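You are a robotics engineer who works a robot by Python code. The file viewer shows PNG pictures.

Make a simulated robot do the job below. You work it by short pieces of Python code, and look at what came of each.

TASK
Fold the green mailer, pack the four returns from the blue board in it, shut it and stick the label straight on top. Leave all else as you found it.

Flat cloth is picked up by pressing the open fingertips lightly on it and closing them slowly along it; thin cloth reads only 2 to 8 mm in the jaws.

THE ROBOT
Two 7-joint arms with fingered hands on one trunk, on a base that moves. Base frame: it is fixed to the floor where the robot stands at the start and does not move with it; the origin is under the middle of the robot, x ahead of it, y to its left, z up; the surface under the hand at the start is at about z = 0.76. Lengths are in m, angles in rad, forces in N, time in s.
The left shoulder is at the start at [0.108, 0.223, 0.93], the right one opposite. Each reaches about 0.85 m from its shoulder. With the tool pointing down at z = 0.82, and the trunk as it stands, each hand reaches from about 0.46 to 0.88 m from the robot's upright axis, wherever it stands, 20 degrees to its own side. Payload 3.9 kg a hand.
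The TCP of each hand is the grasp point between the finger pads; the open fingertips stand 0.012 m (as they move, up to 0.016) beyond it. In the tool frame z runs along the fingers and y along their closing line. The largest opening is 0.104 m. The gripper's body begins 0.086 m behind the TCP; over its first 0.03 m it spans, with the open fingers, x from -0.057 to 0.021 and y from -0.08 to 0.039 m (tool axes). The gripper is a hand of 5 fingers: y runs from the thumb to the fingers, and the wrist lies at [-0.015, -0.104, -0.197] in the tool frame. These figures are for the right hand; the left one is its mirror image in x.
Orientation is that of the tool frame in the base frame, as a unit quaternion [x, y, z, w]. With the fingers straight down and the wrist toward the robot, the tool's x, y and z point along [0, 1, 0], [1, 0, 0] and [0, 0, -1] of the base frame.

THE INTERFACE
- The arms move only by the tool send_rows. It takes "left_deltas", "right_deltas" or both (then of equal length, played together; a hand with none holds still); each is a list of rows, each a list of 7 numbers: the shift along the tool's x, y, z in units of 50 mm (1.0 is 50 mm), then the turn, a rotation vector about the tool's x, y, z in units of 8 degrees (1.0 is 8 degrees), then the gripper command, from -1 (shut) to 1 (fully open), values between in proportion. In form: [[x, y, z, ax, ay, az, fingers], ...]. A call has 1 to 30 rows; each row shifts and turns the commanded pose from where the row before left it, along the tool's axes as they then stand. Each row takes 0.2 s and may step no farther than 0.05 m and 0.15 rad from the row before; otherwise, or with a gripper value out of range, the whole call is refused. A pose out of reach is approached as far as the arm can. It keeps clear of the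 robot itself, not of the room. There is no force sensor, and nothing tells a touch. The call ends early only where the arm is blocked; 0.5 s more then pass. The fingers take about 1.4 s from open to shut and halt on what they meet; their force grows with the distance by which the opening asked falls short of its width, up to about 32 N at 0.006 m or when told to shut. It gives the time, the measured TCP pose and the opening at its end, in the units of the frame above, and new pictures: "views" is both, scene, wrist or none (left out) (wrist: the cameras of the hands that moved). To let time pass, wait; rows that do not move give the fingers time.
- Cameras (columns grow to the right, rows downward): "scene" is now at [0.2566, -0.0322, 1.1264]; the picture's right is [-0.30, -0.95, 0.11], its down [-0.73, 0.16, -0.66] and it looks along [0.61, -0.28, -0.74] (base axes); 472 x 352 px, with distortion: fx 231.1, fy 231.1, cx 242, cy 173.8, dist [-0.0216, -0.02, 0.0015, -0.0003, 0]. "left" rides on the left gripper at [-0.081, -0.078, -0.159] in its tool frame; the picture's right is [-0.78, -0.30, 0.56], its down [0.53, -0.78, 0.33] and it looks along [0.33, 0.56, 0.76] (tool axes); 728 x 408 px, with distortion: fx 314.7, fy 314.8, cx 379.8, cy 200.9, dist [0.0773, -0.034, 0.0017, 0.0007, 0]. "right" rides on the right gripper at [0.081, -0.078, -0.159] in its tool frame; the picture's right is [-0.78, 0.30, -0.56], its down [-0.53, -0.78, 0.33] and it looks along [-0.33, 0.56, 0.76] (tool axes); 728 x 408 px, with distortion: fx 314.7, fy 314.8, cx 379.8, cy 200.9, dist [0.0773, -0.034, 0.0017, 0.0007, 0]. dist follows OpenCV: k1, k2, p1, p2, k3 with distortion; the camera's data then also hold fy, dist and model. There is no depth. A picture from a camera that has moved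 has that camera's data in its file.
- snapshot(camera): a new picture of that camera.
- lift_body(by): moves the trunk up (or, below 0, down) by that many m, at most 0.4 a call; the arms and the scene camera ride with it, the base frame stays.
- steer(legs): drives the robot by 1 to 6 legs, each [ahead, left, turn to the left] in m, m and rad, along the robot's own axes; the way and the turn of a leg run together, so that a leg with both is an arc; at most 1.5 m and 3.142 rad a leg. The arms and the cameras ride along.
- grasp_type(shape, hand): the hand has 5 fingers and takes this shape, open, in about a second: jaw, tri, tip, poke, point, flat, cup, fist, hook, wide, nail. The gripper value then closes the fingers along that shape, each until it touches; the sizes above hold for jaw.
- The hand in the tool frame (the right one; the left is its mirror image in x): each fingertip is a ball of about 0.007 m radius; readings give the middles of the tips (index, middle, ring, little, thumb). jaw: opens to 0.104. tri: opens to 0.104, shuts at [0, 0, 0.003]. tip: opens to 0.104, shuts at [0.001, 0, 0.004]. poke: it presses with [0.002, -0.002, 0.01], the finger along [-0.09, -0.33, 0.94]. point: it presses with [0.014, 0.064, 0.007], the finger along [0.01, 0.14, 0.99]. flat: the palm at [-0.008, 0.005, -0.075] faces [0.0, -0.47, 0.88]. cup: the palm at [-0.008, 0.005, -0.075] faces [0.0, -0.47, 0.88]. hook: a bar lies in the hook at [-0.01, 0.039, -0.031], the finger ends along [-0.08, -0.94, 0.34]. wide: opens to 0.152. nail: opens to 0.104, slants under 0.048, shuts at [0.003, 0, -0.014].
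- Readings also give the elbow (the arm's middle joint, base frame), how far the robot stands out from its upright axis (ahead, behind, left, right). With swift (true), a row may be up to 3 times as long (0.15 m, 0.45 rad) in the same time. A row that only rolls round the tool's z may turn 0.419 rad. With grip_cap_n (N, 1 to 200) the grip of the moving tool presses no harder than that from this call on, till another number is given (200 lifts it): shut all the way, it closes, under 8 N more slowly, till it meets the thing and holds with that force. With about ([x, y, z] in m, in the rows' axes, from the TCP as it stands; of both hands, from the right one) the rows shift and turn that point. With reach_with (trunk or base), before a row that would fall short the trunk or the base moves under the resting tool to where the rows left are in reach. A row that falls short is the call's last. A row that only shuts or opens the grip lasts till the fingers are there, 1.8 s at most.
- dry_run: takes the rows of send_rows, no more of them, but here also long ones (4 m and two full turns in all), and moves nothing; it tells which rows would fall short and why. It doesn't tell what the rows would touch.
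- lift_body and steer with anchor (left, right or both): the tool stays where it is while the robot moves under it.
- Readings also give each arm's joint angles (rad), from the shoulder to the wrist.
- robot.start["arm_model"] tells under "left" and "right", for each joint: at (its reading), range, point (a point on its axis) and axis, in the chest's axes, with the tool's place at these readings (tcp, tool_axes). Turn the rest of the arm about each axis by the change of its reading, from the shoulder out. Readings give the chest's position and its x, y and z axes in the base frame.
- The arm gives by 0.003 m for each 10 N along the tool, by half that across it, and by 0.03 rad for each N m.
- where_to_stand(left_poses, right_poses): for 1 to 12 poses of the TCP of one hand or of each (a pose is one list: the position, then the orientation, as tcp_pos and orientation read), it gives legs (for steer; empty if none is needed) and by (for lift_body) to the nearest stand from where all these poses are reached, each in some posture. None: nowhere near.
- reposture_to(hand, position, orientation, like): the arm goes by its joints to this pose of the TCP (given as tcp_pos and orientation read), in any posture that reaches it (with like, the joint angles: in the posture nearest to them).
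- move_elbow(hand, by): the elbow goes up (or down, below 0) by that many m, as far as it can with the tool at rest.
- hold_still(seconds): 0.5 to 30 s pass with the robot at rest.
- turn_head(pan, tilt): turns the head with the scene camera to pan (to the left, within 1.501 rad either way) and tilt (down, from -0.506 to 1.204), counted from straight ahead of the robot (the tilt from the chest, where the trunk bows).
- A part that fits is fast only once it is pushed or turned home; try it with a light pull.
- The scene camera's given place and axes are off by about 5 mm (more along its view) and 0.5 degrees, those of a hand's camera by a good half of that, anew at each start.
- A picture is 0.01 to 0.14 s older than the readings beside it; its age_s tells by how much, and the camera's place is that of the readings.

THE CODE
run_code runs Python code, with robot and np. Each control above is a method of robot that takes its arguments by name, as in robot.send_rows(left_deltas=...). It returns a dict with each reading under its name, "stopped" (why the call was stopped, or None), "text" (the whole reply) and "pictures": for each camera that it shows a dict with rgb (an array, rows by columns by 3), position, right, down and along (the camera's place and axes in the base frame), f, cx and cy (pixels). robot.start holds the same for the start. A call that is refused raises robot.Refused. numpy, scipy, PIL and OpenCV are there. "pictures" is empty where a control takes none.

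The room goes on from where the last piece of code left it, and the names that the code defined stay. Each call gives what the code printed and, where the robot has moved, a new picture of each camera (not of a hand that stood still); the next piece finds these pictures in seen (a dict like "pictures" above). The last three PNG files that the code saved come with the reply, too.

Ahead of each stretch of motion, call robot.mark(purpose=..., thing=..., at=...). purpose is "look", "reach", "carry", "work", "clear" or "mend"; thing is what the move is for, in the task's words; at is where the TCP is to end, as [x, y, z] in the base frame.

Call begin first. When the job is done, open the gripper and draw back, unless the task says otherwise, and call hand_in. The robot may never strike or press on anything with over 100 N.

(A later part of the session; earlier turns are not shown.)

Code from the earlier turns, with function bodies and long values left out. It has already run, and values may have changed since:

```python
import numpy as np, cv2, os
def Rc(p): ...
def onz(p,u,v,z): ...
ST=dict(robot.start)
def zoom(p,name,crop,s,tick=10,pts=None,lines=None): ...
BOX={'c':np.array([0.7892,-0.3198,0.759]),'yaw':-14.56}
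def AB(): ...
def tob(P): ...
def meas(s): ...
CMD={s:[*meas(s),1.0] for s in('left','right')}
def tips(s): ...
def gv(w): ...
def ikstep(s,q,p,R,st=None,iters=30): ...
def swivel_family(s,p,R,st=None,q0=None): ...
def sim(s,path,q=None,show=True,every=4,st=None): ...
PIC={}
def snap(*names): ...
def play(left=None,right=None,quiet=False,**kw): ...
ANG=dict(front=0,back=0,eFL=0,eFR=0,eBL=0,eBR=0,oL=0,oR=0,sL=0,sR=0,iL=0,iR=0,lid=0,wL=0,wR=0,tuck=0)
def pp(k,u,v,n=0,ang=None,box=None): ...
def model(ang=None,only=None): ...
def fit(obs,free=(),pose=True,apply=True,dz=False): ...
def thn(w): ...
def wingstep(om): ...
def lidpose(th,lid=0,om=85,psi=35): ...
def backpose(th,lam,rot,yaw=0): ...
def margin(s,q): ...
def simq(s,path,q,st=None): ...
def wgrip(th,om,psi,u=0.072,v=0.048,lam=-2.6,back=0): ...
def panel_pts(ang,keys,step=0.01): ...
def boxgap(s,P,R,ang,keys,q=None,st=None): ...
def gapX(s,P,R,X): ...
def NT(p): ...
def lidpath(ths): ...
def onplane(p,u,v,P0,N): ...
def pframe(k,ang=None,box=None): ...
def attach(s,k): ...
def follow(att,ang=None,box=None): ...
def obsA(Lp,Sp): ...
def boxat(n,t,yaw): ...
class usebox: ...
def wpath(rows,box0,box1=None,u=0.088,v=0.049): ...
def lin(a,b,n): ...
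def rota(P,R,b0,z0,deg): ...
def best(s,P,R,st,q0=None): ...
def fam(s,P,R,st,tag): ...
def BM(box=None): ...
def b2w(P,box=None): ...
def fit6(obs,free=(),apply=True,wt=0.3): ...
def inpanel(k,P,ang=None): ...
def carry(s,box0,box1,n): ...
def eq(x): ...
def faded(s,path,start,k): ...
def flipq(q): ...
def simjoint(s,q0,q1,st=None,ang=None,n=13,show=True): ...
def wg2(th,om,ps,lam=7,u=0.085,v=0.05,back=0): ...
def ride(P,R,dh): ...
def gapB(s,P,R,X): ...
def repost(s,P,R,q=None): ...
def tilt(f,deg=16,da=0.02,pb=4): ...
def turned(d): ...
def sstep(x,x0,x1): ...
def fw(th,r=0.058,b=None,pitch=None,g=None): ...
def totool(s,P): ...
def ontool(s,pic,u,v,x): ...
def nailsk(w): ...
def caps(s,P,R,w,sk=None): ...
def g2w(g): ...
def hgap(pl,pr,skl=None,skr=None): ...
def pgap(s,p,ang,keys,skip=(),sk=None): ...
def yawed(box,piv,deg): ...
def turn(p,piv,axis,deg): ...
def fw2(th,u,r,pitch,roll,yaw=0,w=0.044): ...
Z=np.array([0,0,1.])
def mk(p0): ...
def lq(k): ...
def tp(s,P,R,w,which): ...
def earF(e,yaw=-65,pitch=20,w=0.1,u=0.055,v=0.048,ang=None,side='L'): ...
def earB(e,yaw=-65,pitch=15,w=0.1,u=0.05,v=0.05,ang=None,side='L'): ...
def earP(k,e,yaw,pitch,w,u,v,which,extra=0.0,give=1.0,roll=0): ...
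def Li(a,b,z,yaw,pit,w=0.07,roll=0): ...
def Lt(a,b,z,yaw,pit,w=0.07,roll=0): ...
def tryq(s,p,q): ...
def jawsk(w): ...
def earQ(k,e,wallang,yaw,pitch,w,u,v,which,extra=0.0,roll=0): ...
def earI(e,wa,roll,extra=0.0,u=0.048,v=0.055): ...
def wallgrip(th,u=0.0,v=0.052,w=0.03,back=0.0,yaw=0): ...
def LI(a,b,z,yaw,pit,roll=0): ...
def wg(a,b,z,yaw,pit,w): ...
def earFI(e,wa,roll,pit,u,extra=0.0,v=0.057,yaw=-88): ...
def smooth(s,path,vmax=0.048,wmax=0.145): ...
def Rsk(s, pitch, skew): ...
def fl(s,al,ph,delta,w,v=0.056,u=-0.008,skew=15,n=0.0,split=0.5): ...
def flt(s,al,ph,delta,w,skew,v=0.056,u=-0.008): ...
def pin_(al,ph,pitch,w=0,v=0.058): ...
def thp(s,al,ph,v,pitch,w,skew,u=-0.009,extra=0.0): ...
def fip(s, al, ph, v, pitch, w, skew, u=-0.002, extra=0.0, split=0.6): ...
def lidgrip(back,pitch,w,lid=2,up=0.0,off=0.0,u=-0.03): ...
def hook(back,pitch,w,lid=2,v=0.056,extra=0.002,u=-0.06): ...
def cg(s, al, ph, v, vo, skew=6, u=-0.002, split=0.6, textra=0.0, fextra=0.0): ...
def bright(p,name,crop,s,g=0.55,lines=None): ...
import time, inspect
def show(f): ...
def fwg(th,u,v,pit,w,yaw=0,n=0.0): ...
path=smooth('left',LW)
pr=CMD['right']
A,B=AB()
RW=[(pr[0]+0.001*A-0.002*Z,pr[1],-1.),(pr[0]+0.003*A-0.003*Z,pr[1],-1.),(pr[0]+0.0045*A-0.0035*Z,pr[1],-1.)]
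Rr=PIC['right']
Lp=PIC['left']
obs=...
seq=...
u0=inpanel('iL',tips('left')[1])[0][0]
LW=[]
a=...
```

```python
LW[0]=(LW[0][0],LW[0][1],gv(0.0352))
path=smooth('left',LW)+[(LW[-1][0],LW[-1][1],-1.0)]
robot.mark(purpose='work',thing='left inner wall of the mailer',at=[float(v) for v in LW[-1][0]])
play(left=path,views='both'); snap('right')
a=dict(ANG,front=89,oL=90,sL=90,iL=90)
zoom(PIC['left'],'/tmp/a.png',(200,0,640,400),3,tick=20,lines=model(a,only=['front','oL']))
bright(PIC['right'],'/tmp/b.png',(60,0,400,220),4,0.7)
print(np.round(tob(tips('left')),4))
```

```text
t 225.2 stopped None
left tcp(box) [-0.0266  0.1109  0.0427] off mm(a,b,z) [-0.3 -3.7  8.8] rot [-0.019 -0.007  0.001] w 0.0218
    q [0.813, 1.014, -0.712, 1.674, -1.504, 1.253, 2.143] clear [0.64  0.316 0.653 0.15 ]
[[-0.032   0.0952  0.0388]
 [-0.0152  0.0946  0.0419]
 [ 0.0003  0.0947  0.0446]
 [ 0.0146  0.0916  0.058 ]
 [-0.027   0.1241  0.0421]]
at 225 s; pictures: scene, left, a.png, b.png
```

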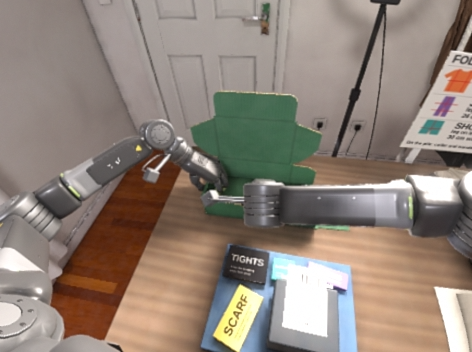

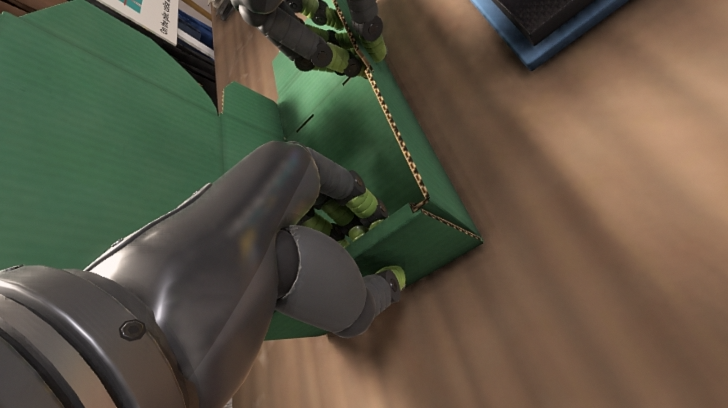

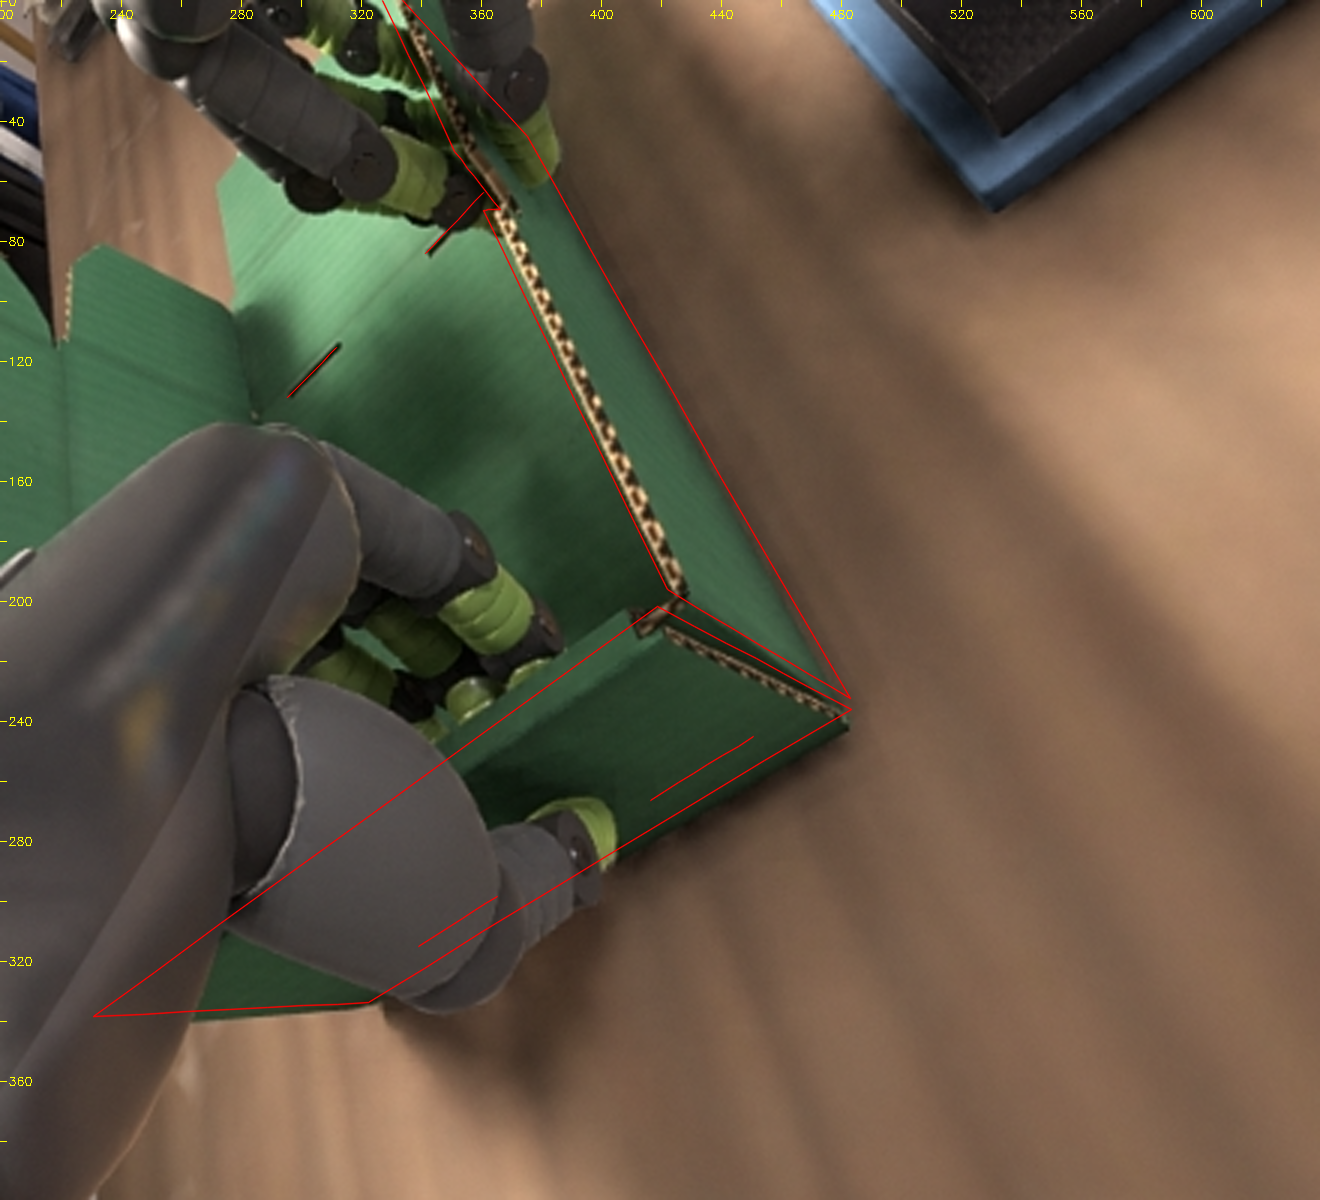

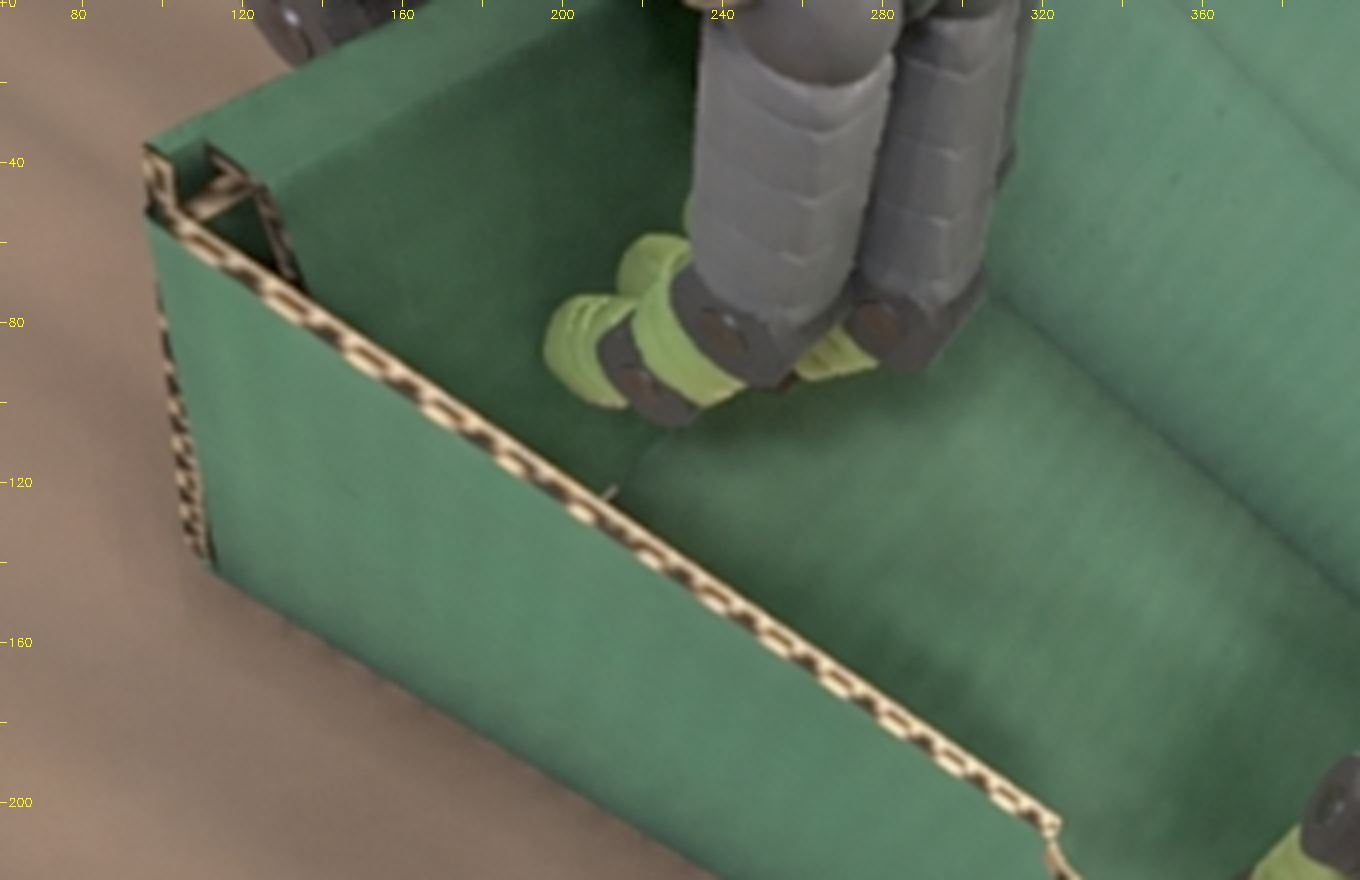

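```python
Rr=PIC['right']; Lp=PIC['left']
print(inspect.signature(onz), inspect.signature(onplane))
for px in [(213,121),(209,124),(228,107),(305,74)]:
    print(px,np.round(tob(onz(Rr,*px,0.761+0.004)),4))
ANG.update(sL=95,iL=72)
obs=[(Rr,'front',0.116,0.0768,97,54),(Rr,'front',0.0117,0.0768,323,205),
     (Rr,'iL',-0.027,0.081,213,121),(Rr,'oL',-0.0774,0.0776,98,38),(Rr,'floor',0.119,-0.0784,109,141),(Rr,'iL',-0.0745,0,123,46),(Rr,'oL',-0.0745,0.0783,111,37),
     (Rr,'iL',(-0.0745,0),(-0.0703,0.0766),133,70,'l'),
     (Lp,'front',0.116,0.0768,426,199),(Lp,'oL',-0.0774,0.0776,421,209),(Lp,'floor',0.119,-0.0784,482,240),(Lp,'floor',0.119,0.0784,326,334),(Lp,'iL',-0.0745,0,410,204),
     (Lp,'floor',-0.1115,-0.026,343,84),(Lp,'floor',-0.1115,0.026,313,115),(Lp,'floor',-0.1115,0.055,296,131)]
fit(obs,['front','sL','iL','oL'])
print(inpanel('iL',tips('left')[:4]),inpanel('oL',tips('left')[4]))
print(tob(pp('iL',0,0.081)),tob(pp('iL',0,0.0)))
bright(Rr,'/tmp/b.png',(80,10,260,150),8,0.7,lines=model(only=['front','oL','iL']))
bright(Lp,'/tmp/a.png',(340,150,500,280),8,0.6)
```

```text
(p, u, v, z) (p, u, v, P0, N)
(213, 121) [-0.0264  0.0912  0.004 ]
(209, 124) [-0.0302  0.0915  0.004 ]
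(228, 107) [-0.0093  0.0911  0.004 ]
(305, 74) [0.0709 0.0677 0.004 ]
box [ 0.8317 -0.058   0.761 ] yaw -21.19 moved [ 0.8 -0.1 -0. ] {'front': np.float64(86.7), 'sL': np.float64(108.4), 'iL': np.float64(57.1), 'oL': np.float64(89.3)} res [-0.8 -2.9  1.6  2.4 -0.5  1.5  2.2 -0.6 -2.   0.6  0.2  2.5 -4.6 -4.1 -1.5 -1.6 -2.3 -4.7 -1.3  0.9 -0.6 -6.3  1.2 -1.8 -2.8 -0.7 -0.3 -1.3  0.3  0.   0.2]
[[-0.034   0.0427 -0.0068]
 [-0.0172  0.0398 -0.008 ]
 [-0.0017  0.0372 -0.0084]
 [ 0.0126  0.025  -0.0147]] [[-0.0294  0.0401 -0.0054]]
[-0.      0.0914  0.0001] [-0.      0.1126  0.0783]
at 225 s; pictures: b.png, a.png
```

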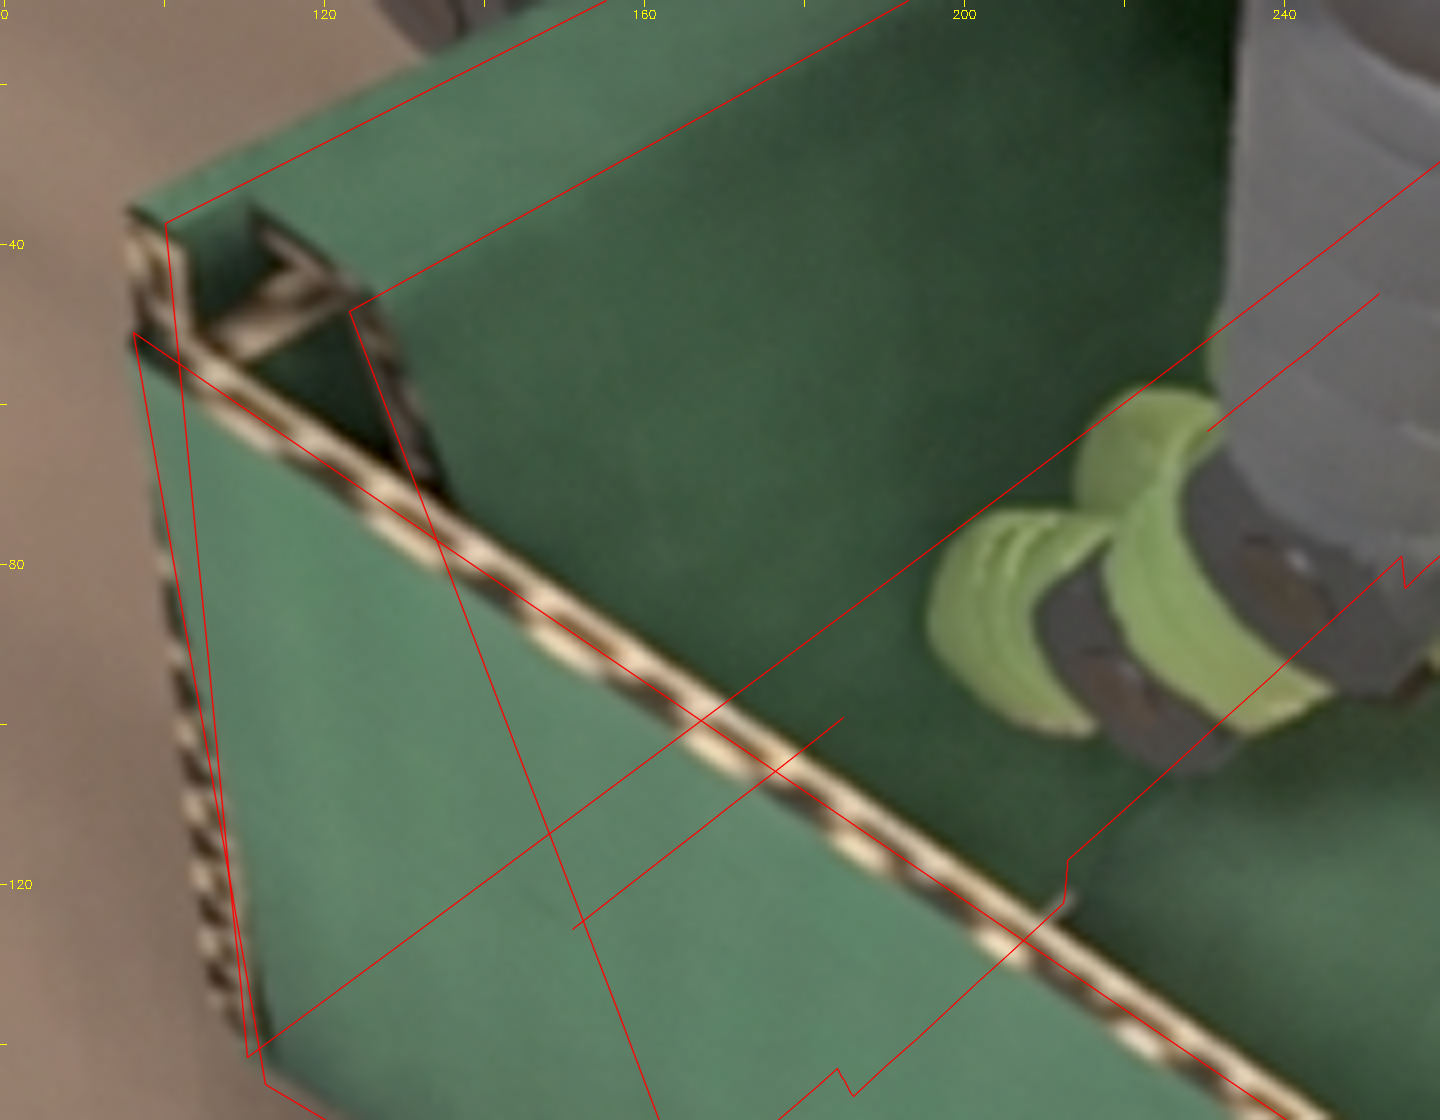

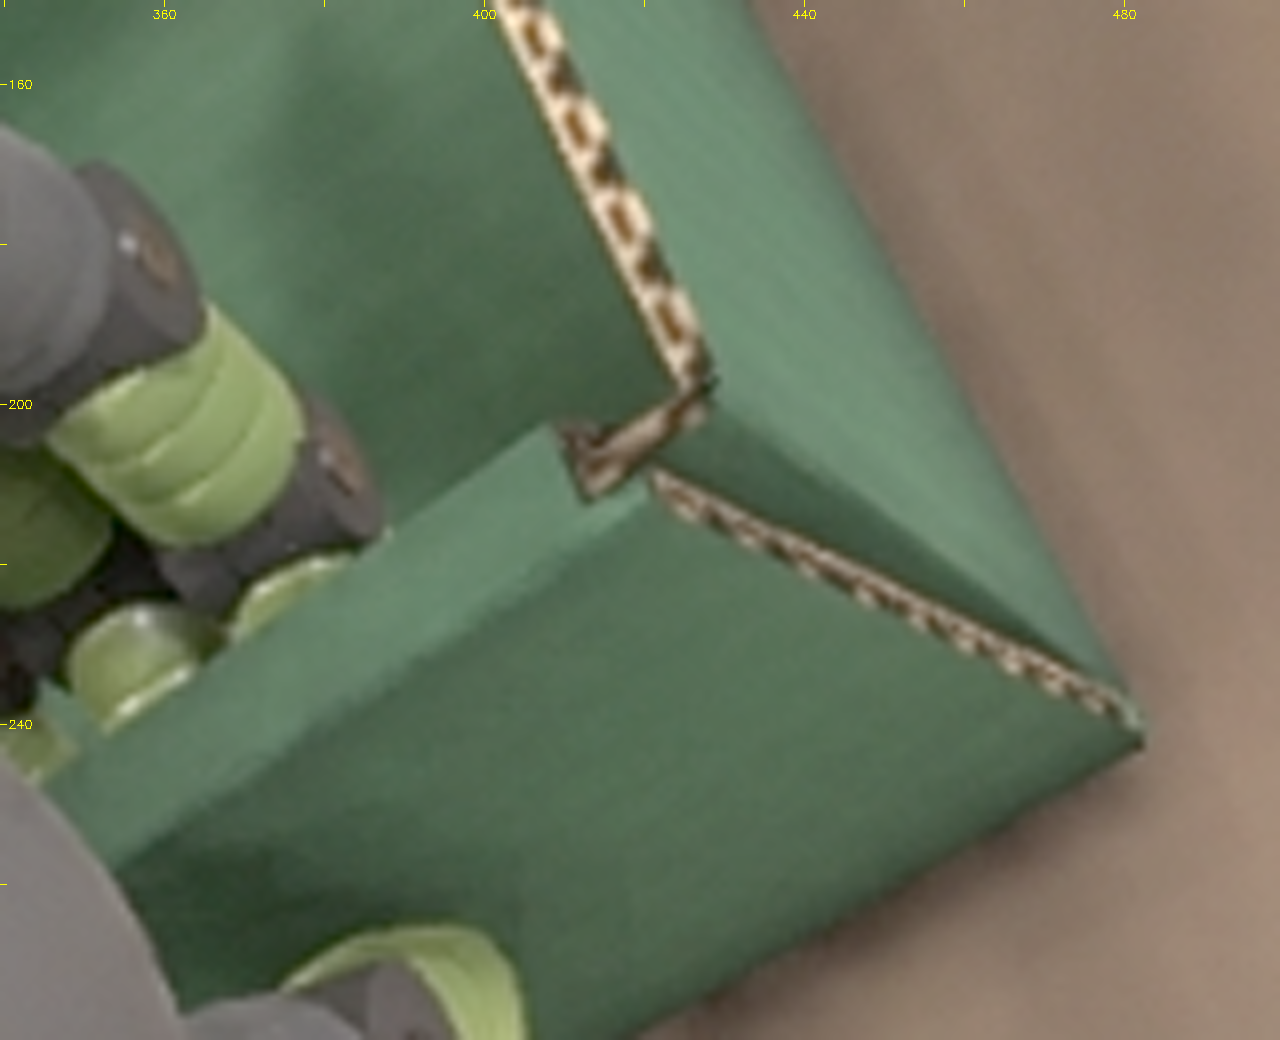

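```python
p=CMD['left']; A,B=AB()
def lp(p,dz,db,deg):
    q=turn(p,p[0],A,-deg); return (q[0]+dz*Z+db*B,q[1],q[2])
t=lp(p,0,0,10); print('check pitch sign: finger-dir z', (t[1][:,1])[2], 'was', p[1][:,1][2])
W=[lp(p,0.005,0,1),lp(p,0.009,-0.001,4),lp(p,0.0105,-0.001,8),lp(p,0.0105,-0.001,12)]
W+=[W[-1]]*2
sim('left',W,show=False)
assert t[1][:,1][2]>p[1][:,1][2]
play(left=W,views='wrist'); snap('right')
bright(PIC['right'],'/tmp/b.png',(60,0,400,220),4,0.7)
print(np.round(tob(tips('left')),4))
```

```text
check pitch sign: finger-dir z 0.14404583065452053 was -0.029965372512663506
left rows 6 min clear [0.64  0.32  0.654 0.143] max err 0.0001
t 226.8 stopped None
left tcp(box) [-0.0293  0.116   0.0451] off mm(a,b,z) [-0.7  2.7  0.7] rot [ 0.004 -0.001  0.002] w 0.0143
    q [0.707, 1.04, -0.62, 1.609, -1.297, 1.19, 1.974] clear [0.642 0.336 0.675 0.143]
[[-0.0352  0.1056  0.0441]
 [-0.0181  0.104   0.0461]
 [-0.003   0.1046  0.0504]
 [ 0.0119  0.1059  0.0626]
 [-0.0286  0.1242  0.0435]]
at 227 s; pictures: scene, left, b.png
```

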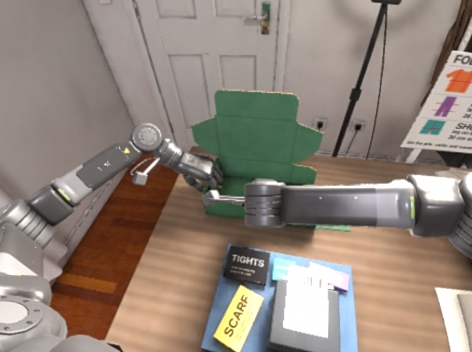

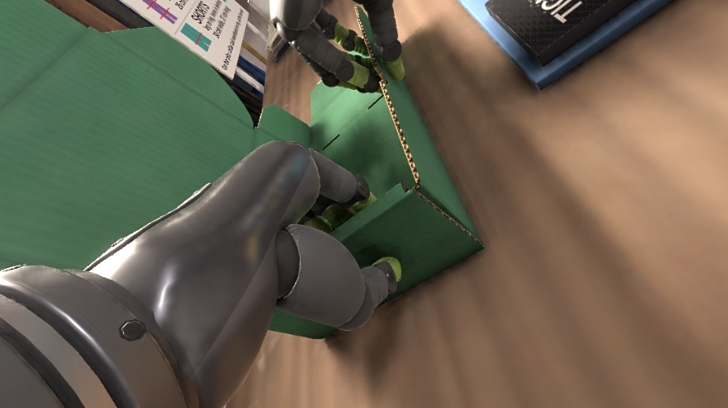

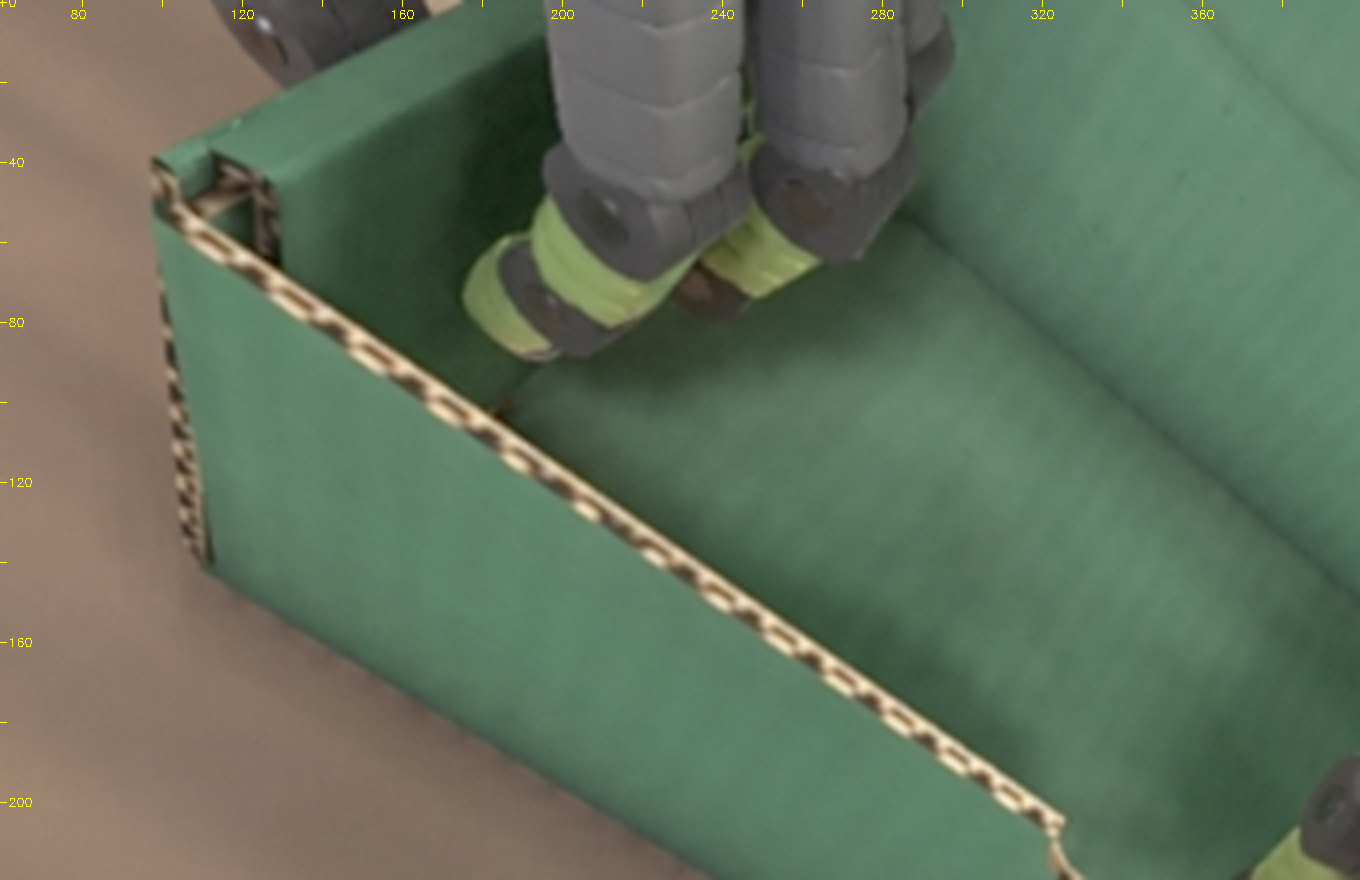

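```python
print(ST['text'][:1500])
bright(PIC['right'],'/tmp/b.png',(150,60,230,130),14,0.5)
bright(PIC['left'],'/tmp/a.png',(330,140,500,300),7,0.6)
for px in [(186,100),(183,103),(191,92),(284,53)]:
    print(px,np.round(tob(onz(PIC['right'],*px,0.761+0.004)),4))
```

```text
clock: 226.8
left_tcp_pos: [0.8463, 0.0608, 0.8061]
left_orientation: [0.981, -0.173, 0.017, 0.092]
left_grip_width: 0.0143
left_shape: jaw
left_fingertips: [[-0.0062, 0.01, 0.0024], [0.011, 0.0122, 0.0019], [0.0263, 0.0126, -0.0014], [0.042, 0.0136, -0.0126], [0.0008, -0.0083, 0.0002]]
left_joint angles: [0.707, 1.04, -0.62, 1.609, -1.297, 1.19, 1.974]
left_elbow: [0.6872, 0.4098, 0.97]
right_tcp_pos: [0.7462, -0.0628, 0.815]
right_orientation: [0.811, 0.584, 0.013, 0.023]
right_grip_width: 0.0
right_shape: jaw
right_fingertips: [[0.0058, 0.0034, 0.0045], [-0.0107, 0.0042, 0.0023], [-0.0281, 0.0041, -0.0002], [-0.043, 0.0021, -0.0118], [0.0, -0.0068, 0.002]]
right_joint angles: [1.606, 0.014, -1.815, 1.719, 0.747, -1.346, 1.662]
right_elbow: [0.4976, -0.3034, 1.0812]
left joints allow a turn about the tool's z of: [5.236, -0.698]
trunk travel left (down, up): [-0.225, 0.167]
robot x, y, heading: [0.2987, 0.0681, -0.559]
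stands out: [0.53, 0.405, 0.576, 0.279]
chest position: [0.2991, 0.0684, 1.1094]
chest axes: [[0.8445, -0.5261, -0.1007], [0.5286, 0.8489, -0.002], [0.0865, -0.0515, 0.9949]]
head pan, tilt: [0.358, 0.719]
(186, 100) [-0.0251  0.1092  0.004 ]
(183, 103) [-0.0284  0.1089  0.004 ]
(191, 92) [-0.0175  0.1111  0.004 ]
(284, 53) [0.0746 0.0908 0.004 ]
at 227 s; pictures: b.png, a.png
```

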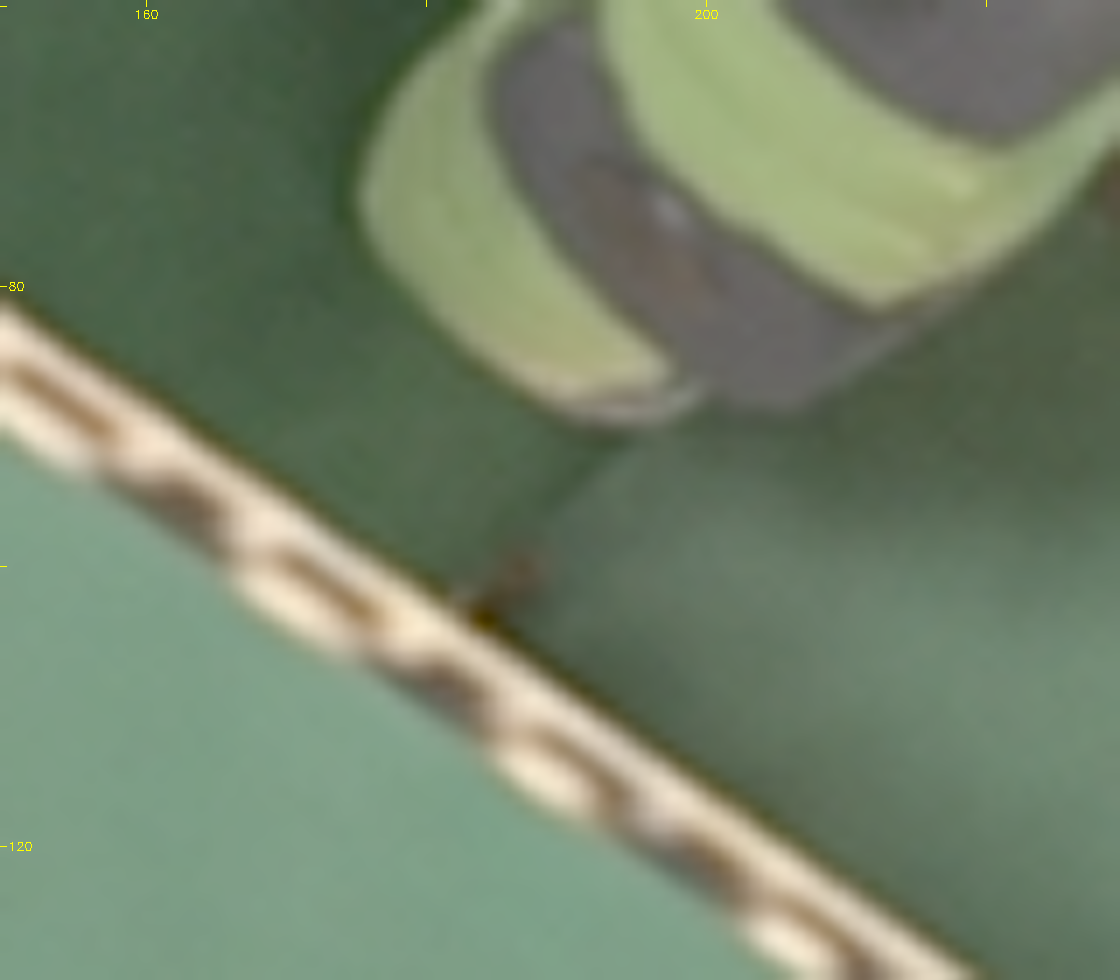

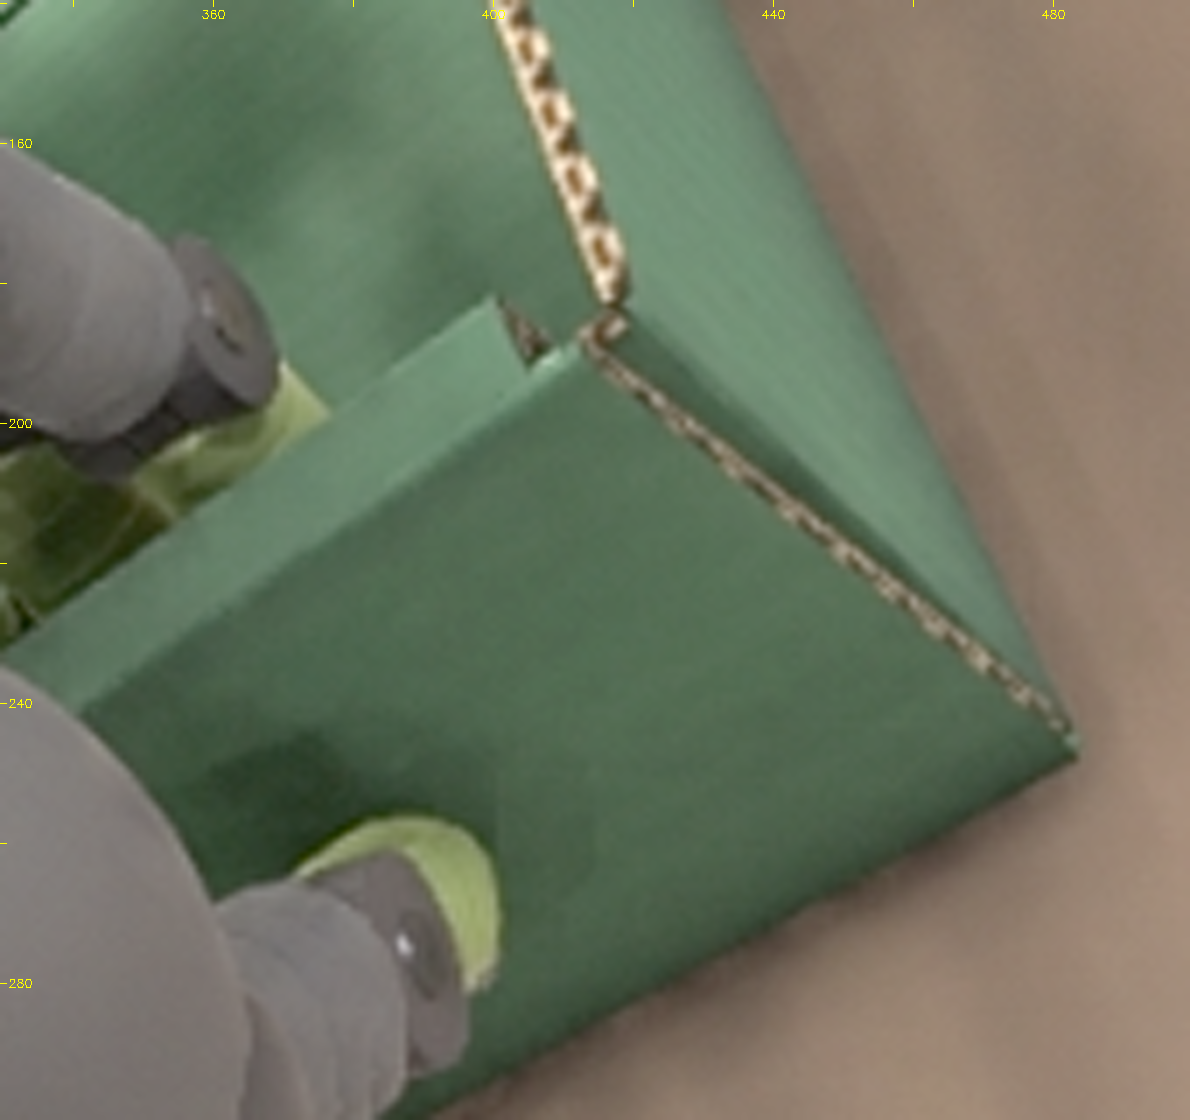

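```python
p=CMD['left']
W=[lp(p,-0.003,0.002,-4),lp(p,-0.006,0.002,-8),lp(p,-0.008,0.002,-10),lp(p,-0.008,0.002,-10)]
r=play(left=W,views='none')
print([l for l in r['text'].split('\n') if not l.startswith(('left','right','chest','head','stands','robot','trunk'))])
print(np.round(tob(tips('left')),4))
p=CMD['left']; pm=meas('left')[0]
W=[(pm+0.001*Z,p[1],gv(0.02)),(pm+0.004*Z,p[1],gv(0.04)),(pm+0.012*Z,p[1],gv(0.05)),(pm+0.03*Z,p[1],gv(0.05)),(pm+0.055*Z,p[1],gv(0.05))]
robot.mark(purpose='clear',thing='left inner wall of the mailer',at=[float(v) for v in W[-1][0]])
r=play(left=W,views='both'); snap('right')
print([l for l in r['text'].split('\n') if not l.startswith(('left','right','chest','head','stands','robot','trunk'))])
bright(PIC['right'],'/tmp/b.png',(60,0,400,220),4,0.7)
```

```text
t 227.9 stopped None
left tcp(box) [-0.0272  0.1151  0.0426] off mm(a,b,z) [ 1.5 -0.2  6.2] rot [-0.007 -0.01   0.003] w 0.0141
    q [0.798, 1.026, -0.702, 1.665, -1.473, 1.239, 2.119] clear [0.64  0.322 0.659 0.149]
['clock: 227.9']
[[-0.033   0.105   0.0398]
 [-0.0158  0.1044  0.0419]
 [ 0.      0.1036  0.0461]
 [ 0.0138  0.1034  0.0584]
 [-0.0274  0.1235  0.0421]]
t 229.5 stopped None
left tcp(box) [-0.0285  0.1123  0.0953] off mm(a,b,z) [-1.3 -2.9 -2.3] rot [-0.001 -0.002  0.003] w 0.0491
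    q [0.897, 1.04, -0.681, 1.707, -1.44, 1.337, 2.206] clear [0.64  0.335 0.655 0.203]
['clock: 229.5']
at 230 s; pictures: scene, left, b.png
```

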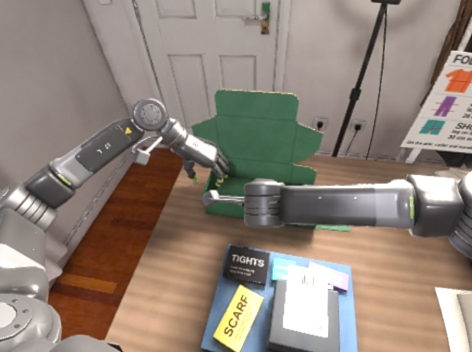

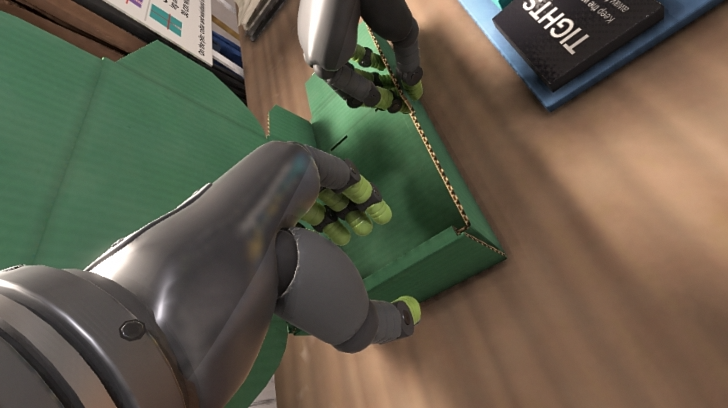

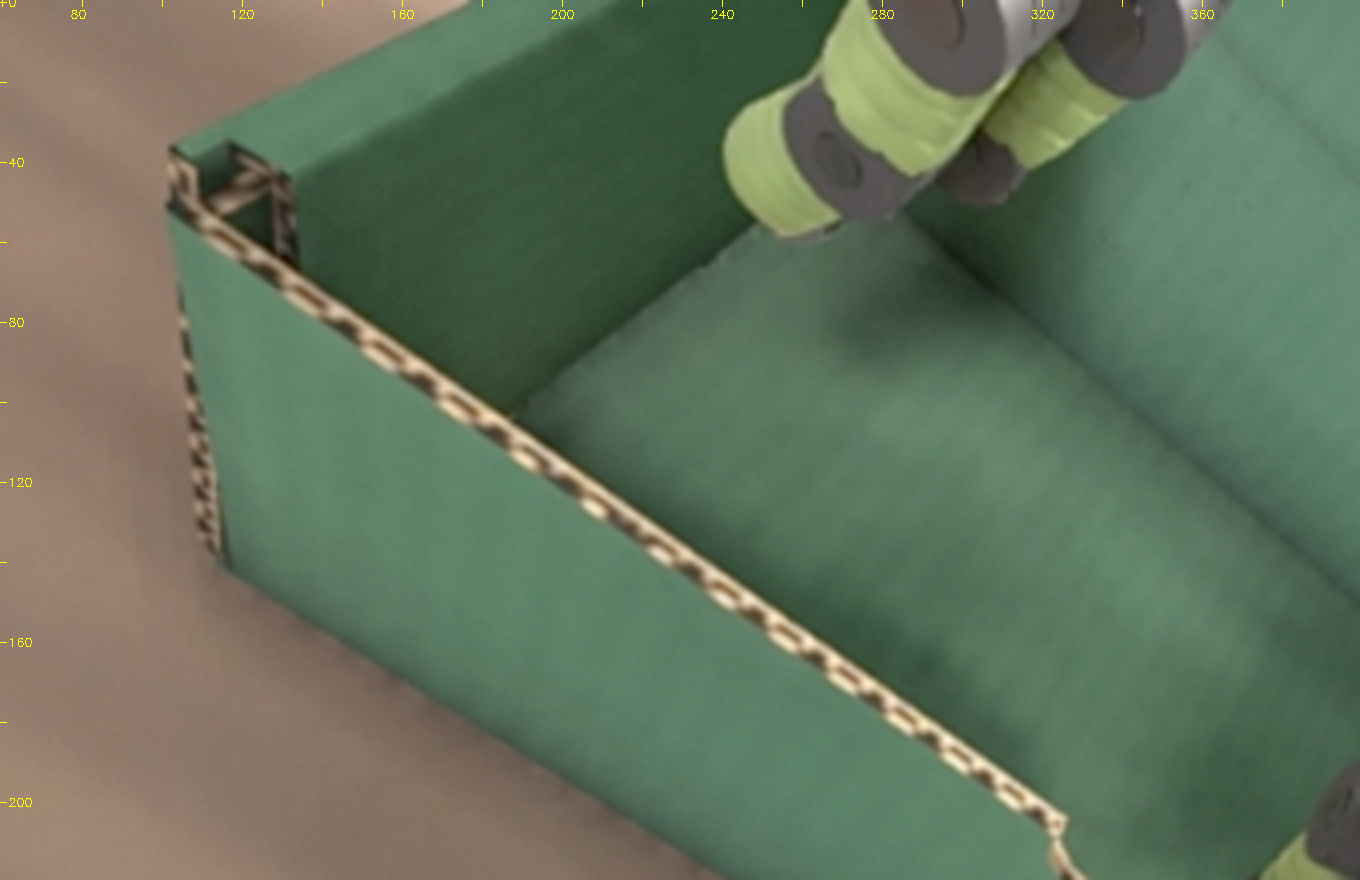

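```python
Rr=PIC['right']; Lp=PIC['left']
ANG.update(oL=90,sL=90,iL=90,eFL=90,eBL=90,front=88,back=87,lid=0)
obs=[(Rr,'front',0.116,0.0768,103,52),(Rr,'front',0.0117,0.0768,324,205),(Rr,'oL',-0.0774,0.0776,104,38),(Rr,'floor',0.119,-0.0784,113,140),
     (Rr,'floor',(0.1,0.0764),(-0.1,0.0764),340,97,'l'),(Rr,'floor',(0.1095,-0.05),(0.1095,0.05),220,77,'l'),(Rr,'back',(0.1,0.0786),(-0.1,0.0786),380,25,'l'),
     (Lp,'front',0.116,0.0768,467,226),(Lp,'floor',0.119,-0.0784,505,257),(Lp,'floor',-0.1115,0.026,347,136),(Lp,'lid',-0.1083,0.1485,104,59)]
fit(obs,['front','back','lid'])
print(NT(BOX['c']))
zoom(Lp,'/tmp/a.png',(0,0,728,408),2,tick=20,lines=model(only=['front','oL','back','floor','lid','tuck','eBR','oR','iR','wR']))
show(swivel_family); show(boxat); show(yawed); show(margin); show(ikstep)
```

```text
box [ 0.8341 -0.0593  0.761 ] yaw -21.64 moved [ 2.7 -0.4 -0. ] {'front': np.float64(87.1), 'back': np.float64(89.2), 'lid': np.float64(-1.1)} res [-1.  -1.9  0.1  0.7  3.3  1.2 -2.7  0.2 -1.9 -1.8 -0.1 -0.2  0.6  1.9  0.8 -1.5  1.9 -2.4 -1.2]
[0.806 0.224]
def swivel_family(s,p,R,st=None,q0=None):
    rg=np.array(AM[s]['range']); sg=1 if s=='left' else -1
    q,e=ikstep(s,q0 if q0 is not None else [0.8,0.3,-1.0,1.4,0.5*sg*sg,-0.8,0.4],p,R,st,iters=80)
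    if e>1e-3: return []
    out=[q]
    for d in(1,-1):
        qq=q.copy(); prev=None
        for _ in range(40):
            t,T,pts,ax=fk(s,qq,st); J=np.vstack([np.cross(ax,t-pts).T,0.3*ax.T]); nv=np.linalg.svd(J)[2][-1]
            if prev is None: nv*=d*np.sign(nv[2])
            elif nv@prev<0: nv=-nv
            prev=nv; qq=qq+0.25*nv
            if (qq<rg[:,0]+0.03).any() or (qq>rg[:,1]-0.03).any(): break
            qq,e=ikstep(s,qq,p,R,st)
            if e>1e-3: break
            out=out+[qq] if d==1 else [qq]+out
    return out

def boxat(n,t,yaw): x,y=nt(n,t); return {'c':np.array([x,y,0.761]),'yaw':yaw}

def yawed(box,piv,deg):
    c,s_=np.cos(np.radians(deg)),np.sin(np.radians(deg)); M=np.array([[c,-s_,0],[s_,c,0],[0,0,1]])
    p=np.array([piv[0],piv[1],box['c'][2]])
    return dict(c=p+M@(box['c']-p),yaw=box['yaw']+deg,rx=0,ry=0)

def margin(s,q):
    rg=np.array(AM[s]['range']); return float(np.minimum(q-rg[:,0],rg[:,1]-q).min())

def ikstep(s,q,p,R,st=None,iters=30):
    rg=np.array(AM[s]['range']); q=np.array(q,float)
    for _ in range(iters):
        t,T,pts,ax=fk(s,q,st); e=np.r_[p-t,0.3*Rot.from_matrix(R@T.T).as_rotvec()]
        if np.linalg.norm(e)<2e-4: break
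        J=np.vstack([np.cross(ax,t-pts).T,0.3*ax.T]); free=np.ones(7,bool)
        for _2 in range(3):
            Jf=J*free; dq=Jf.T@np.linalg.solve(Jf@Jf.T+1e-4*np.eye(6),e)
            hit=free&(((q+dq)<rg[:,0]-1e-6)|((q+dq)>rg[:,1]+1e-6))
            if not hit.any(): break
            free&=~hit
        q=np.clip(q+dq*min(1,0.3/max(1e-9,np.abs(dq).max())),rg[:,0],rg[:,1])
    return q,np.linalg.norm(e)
at 230 s; pictures: a.png
```

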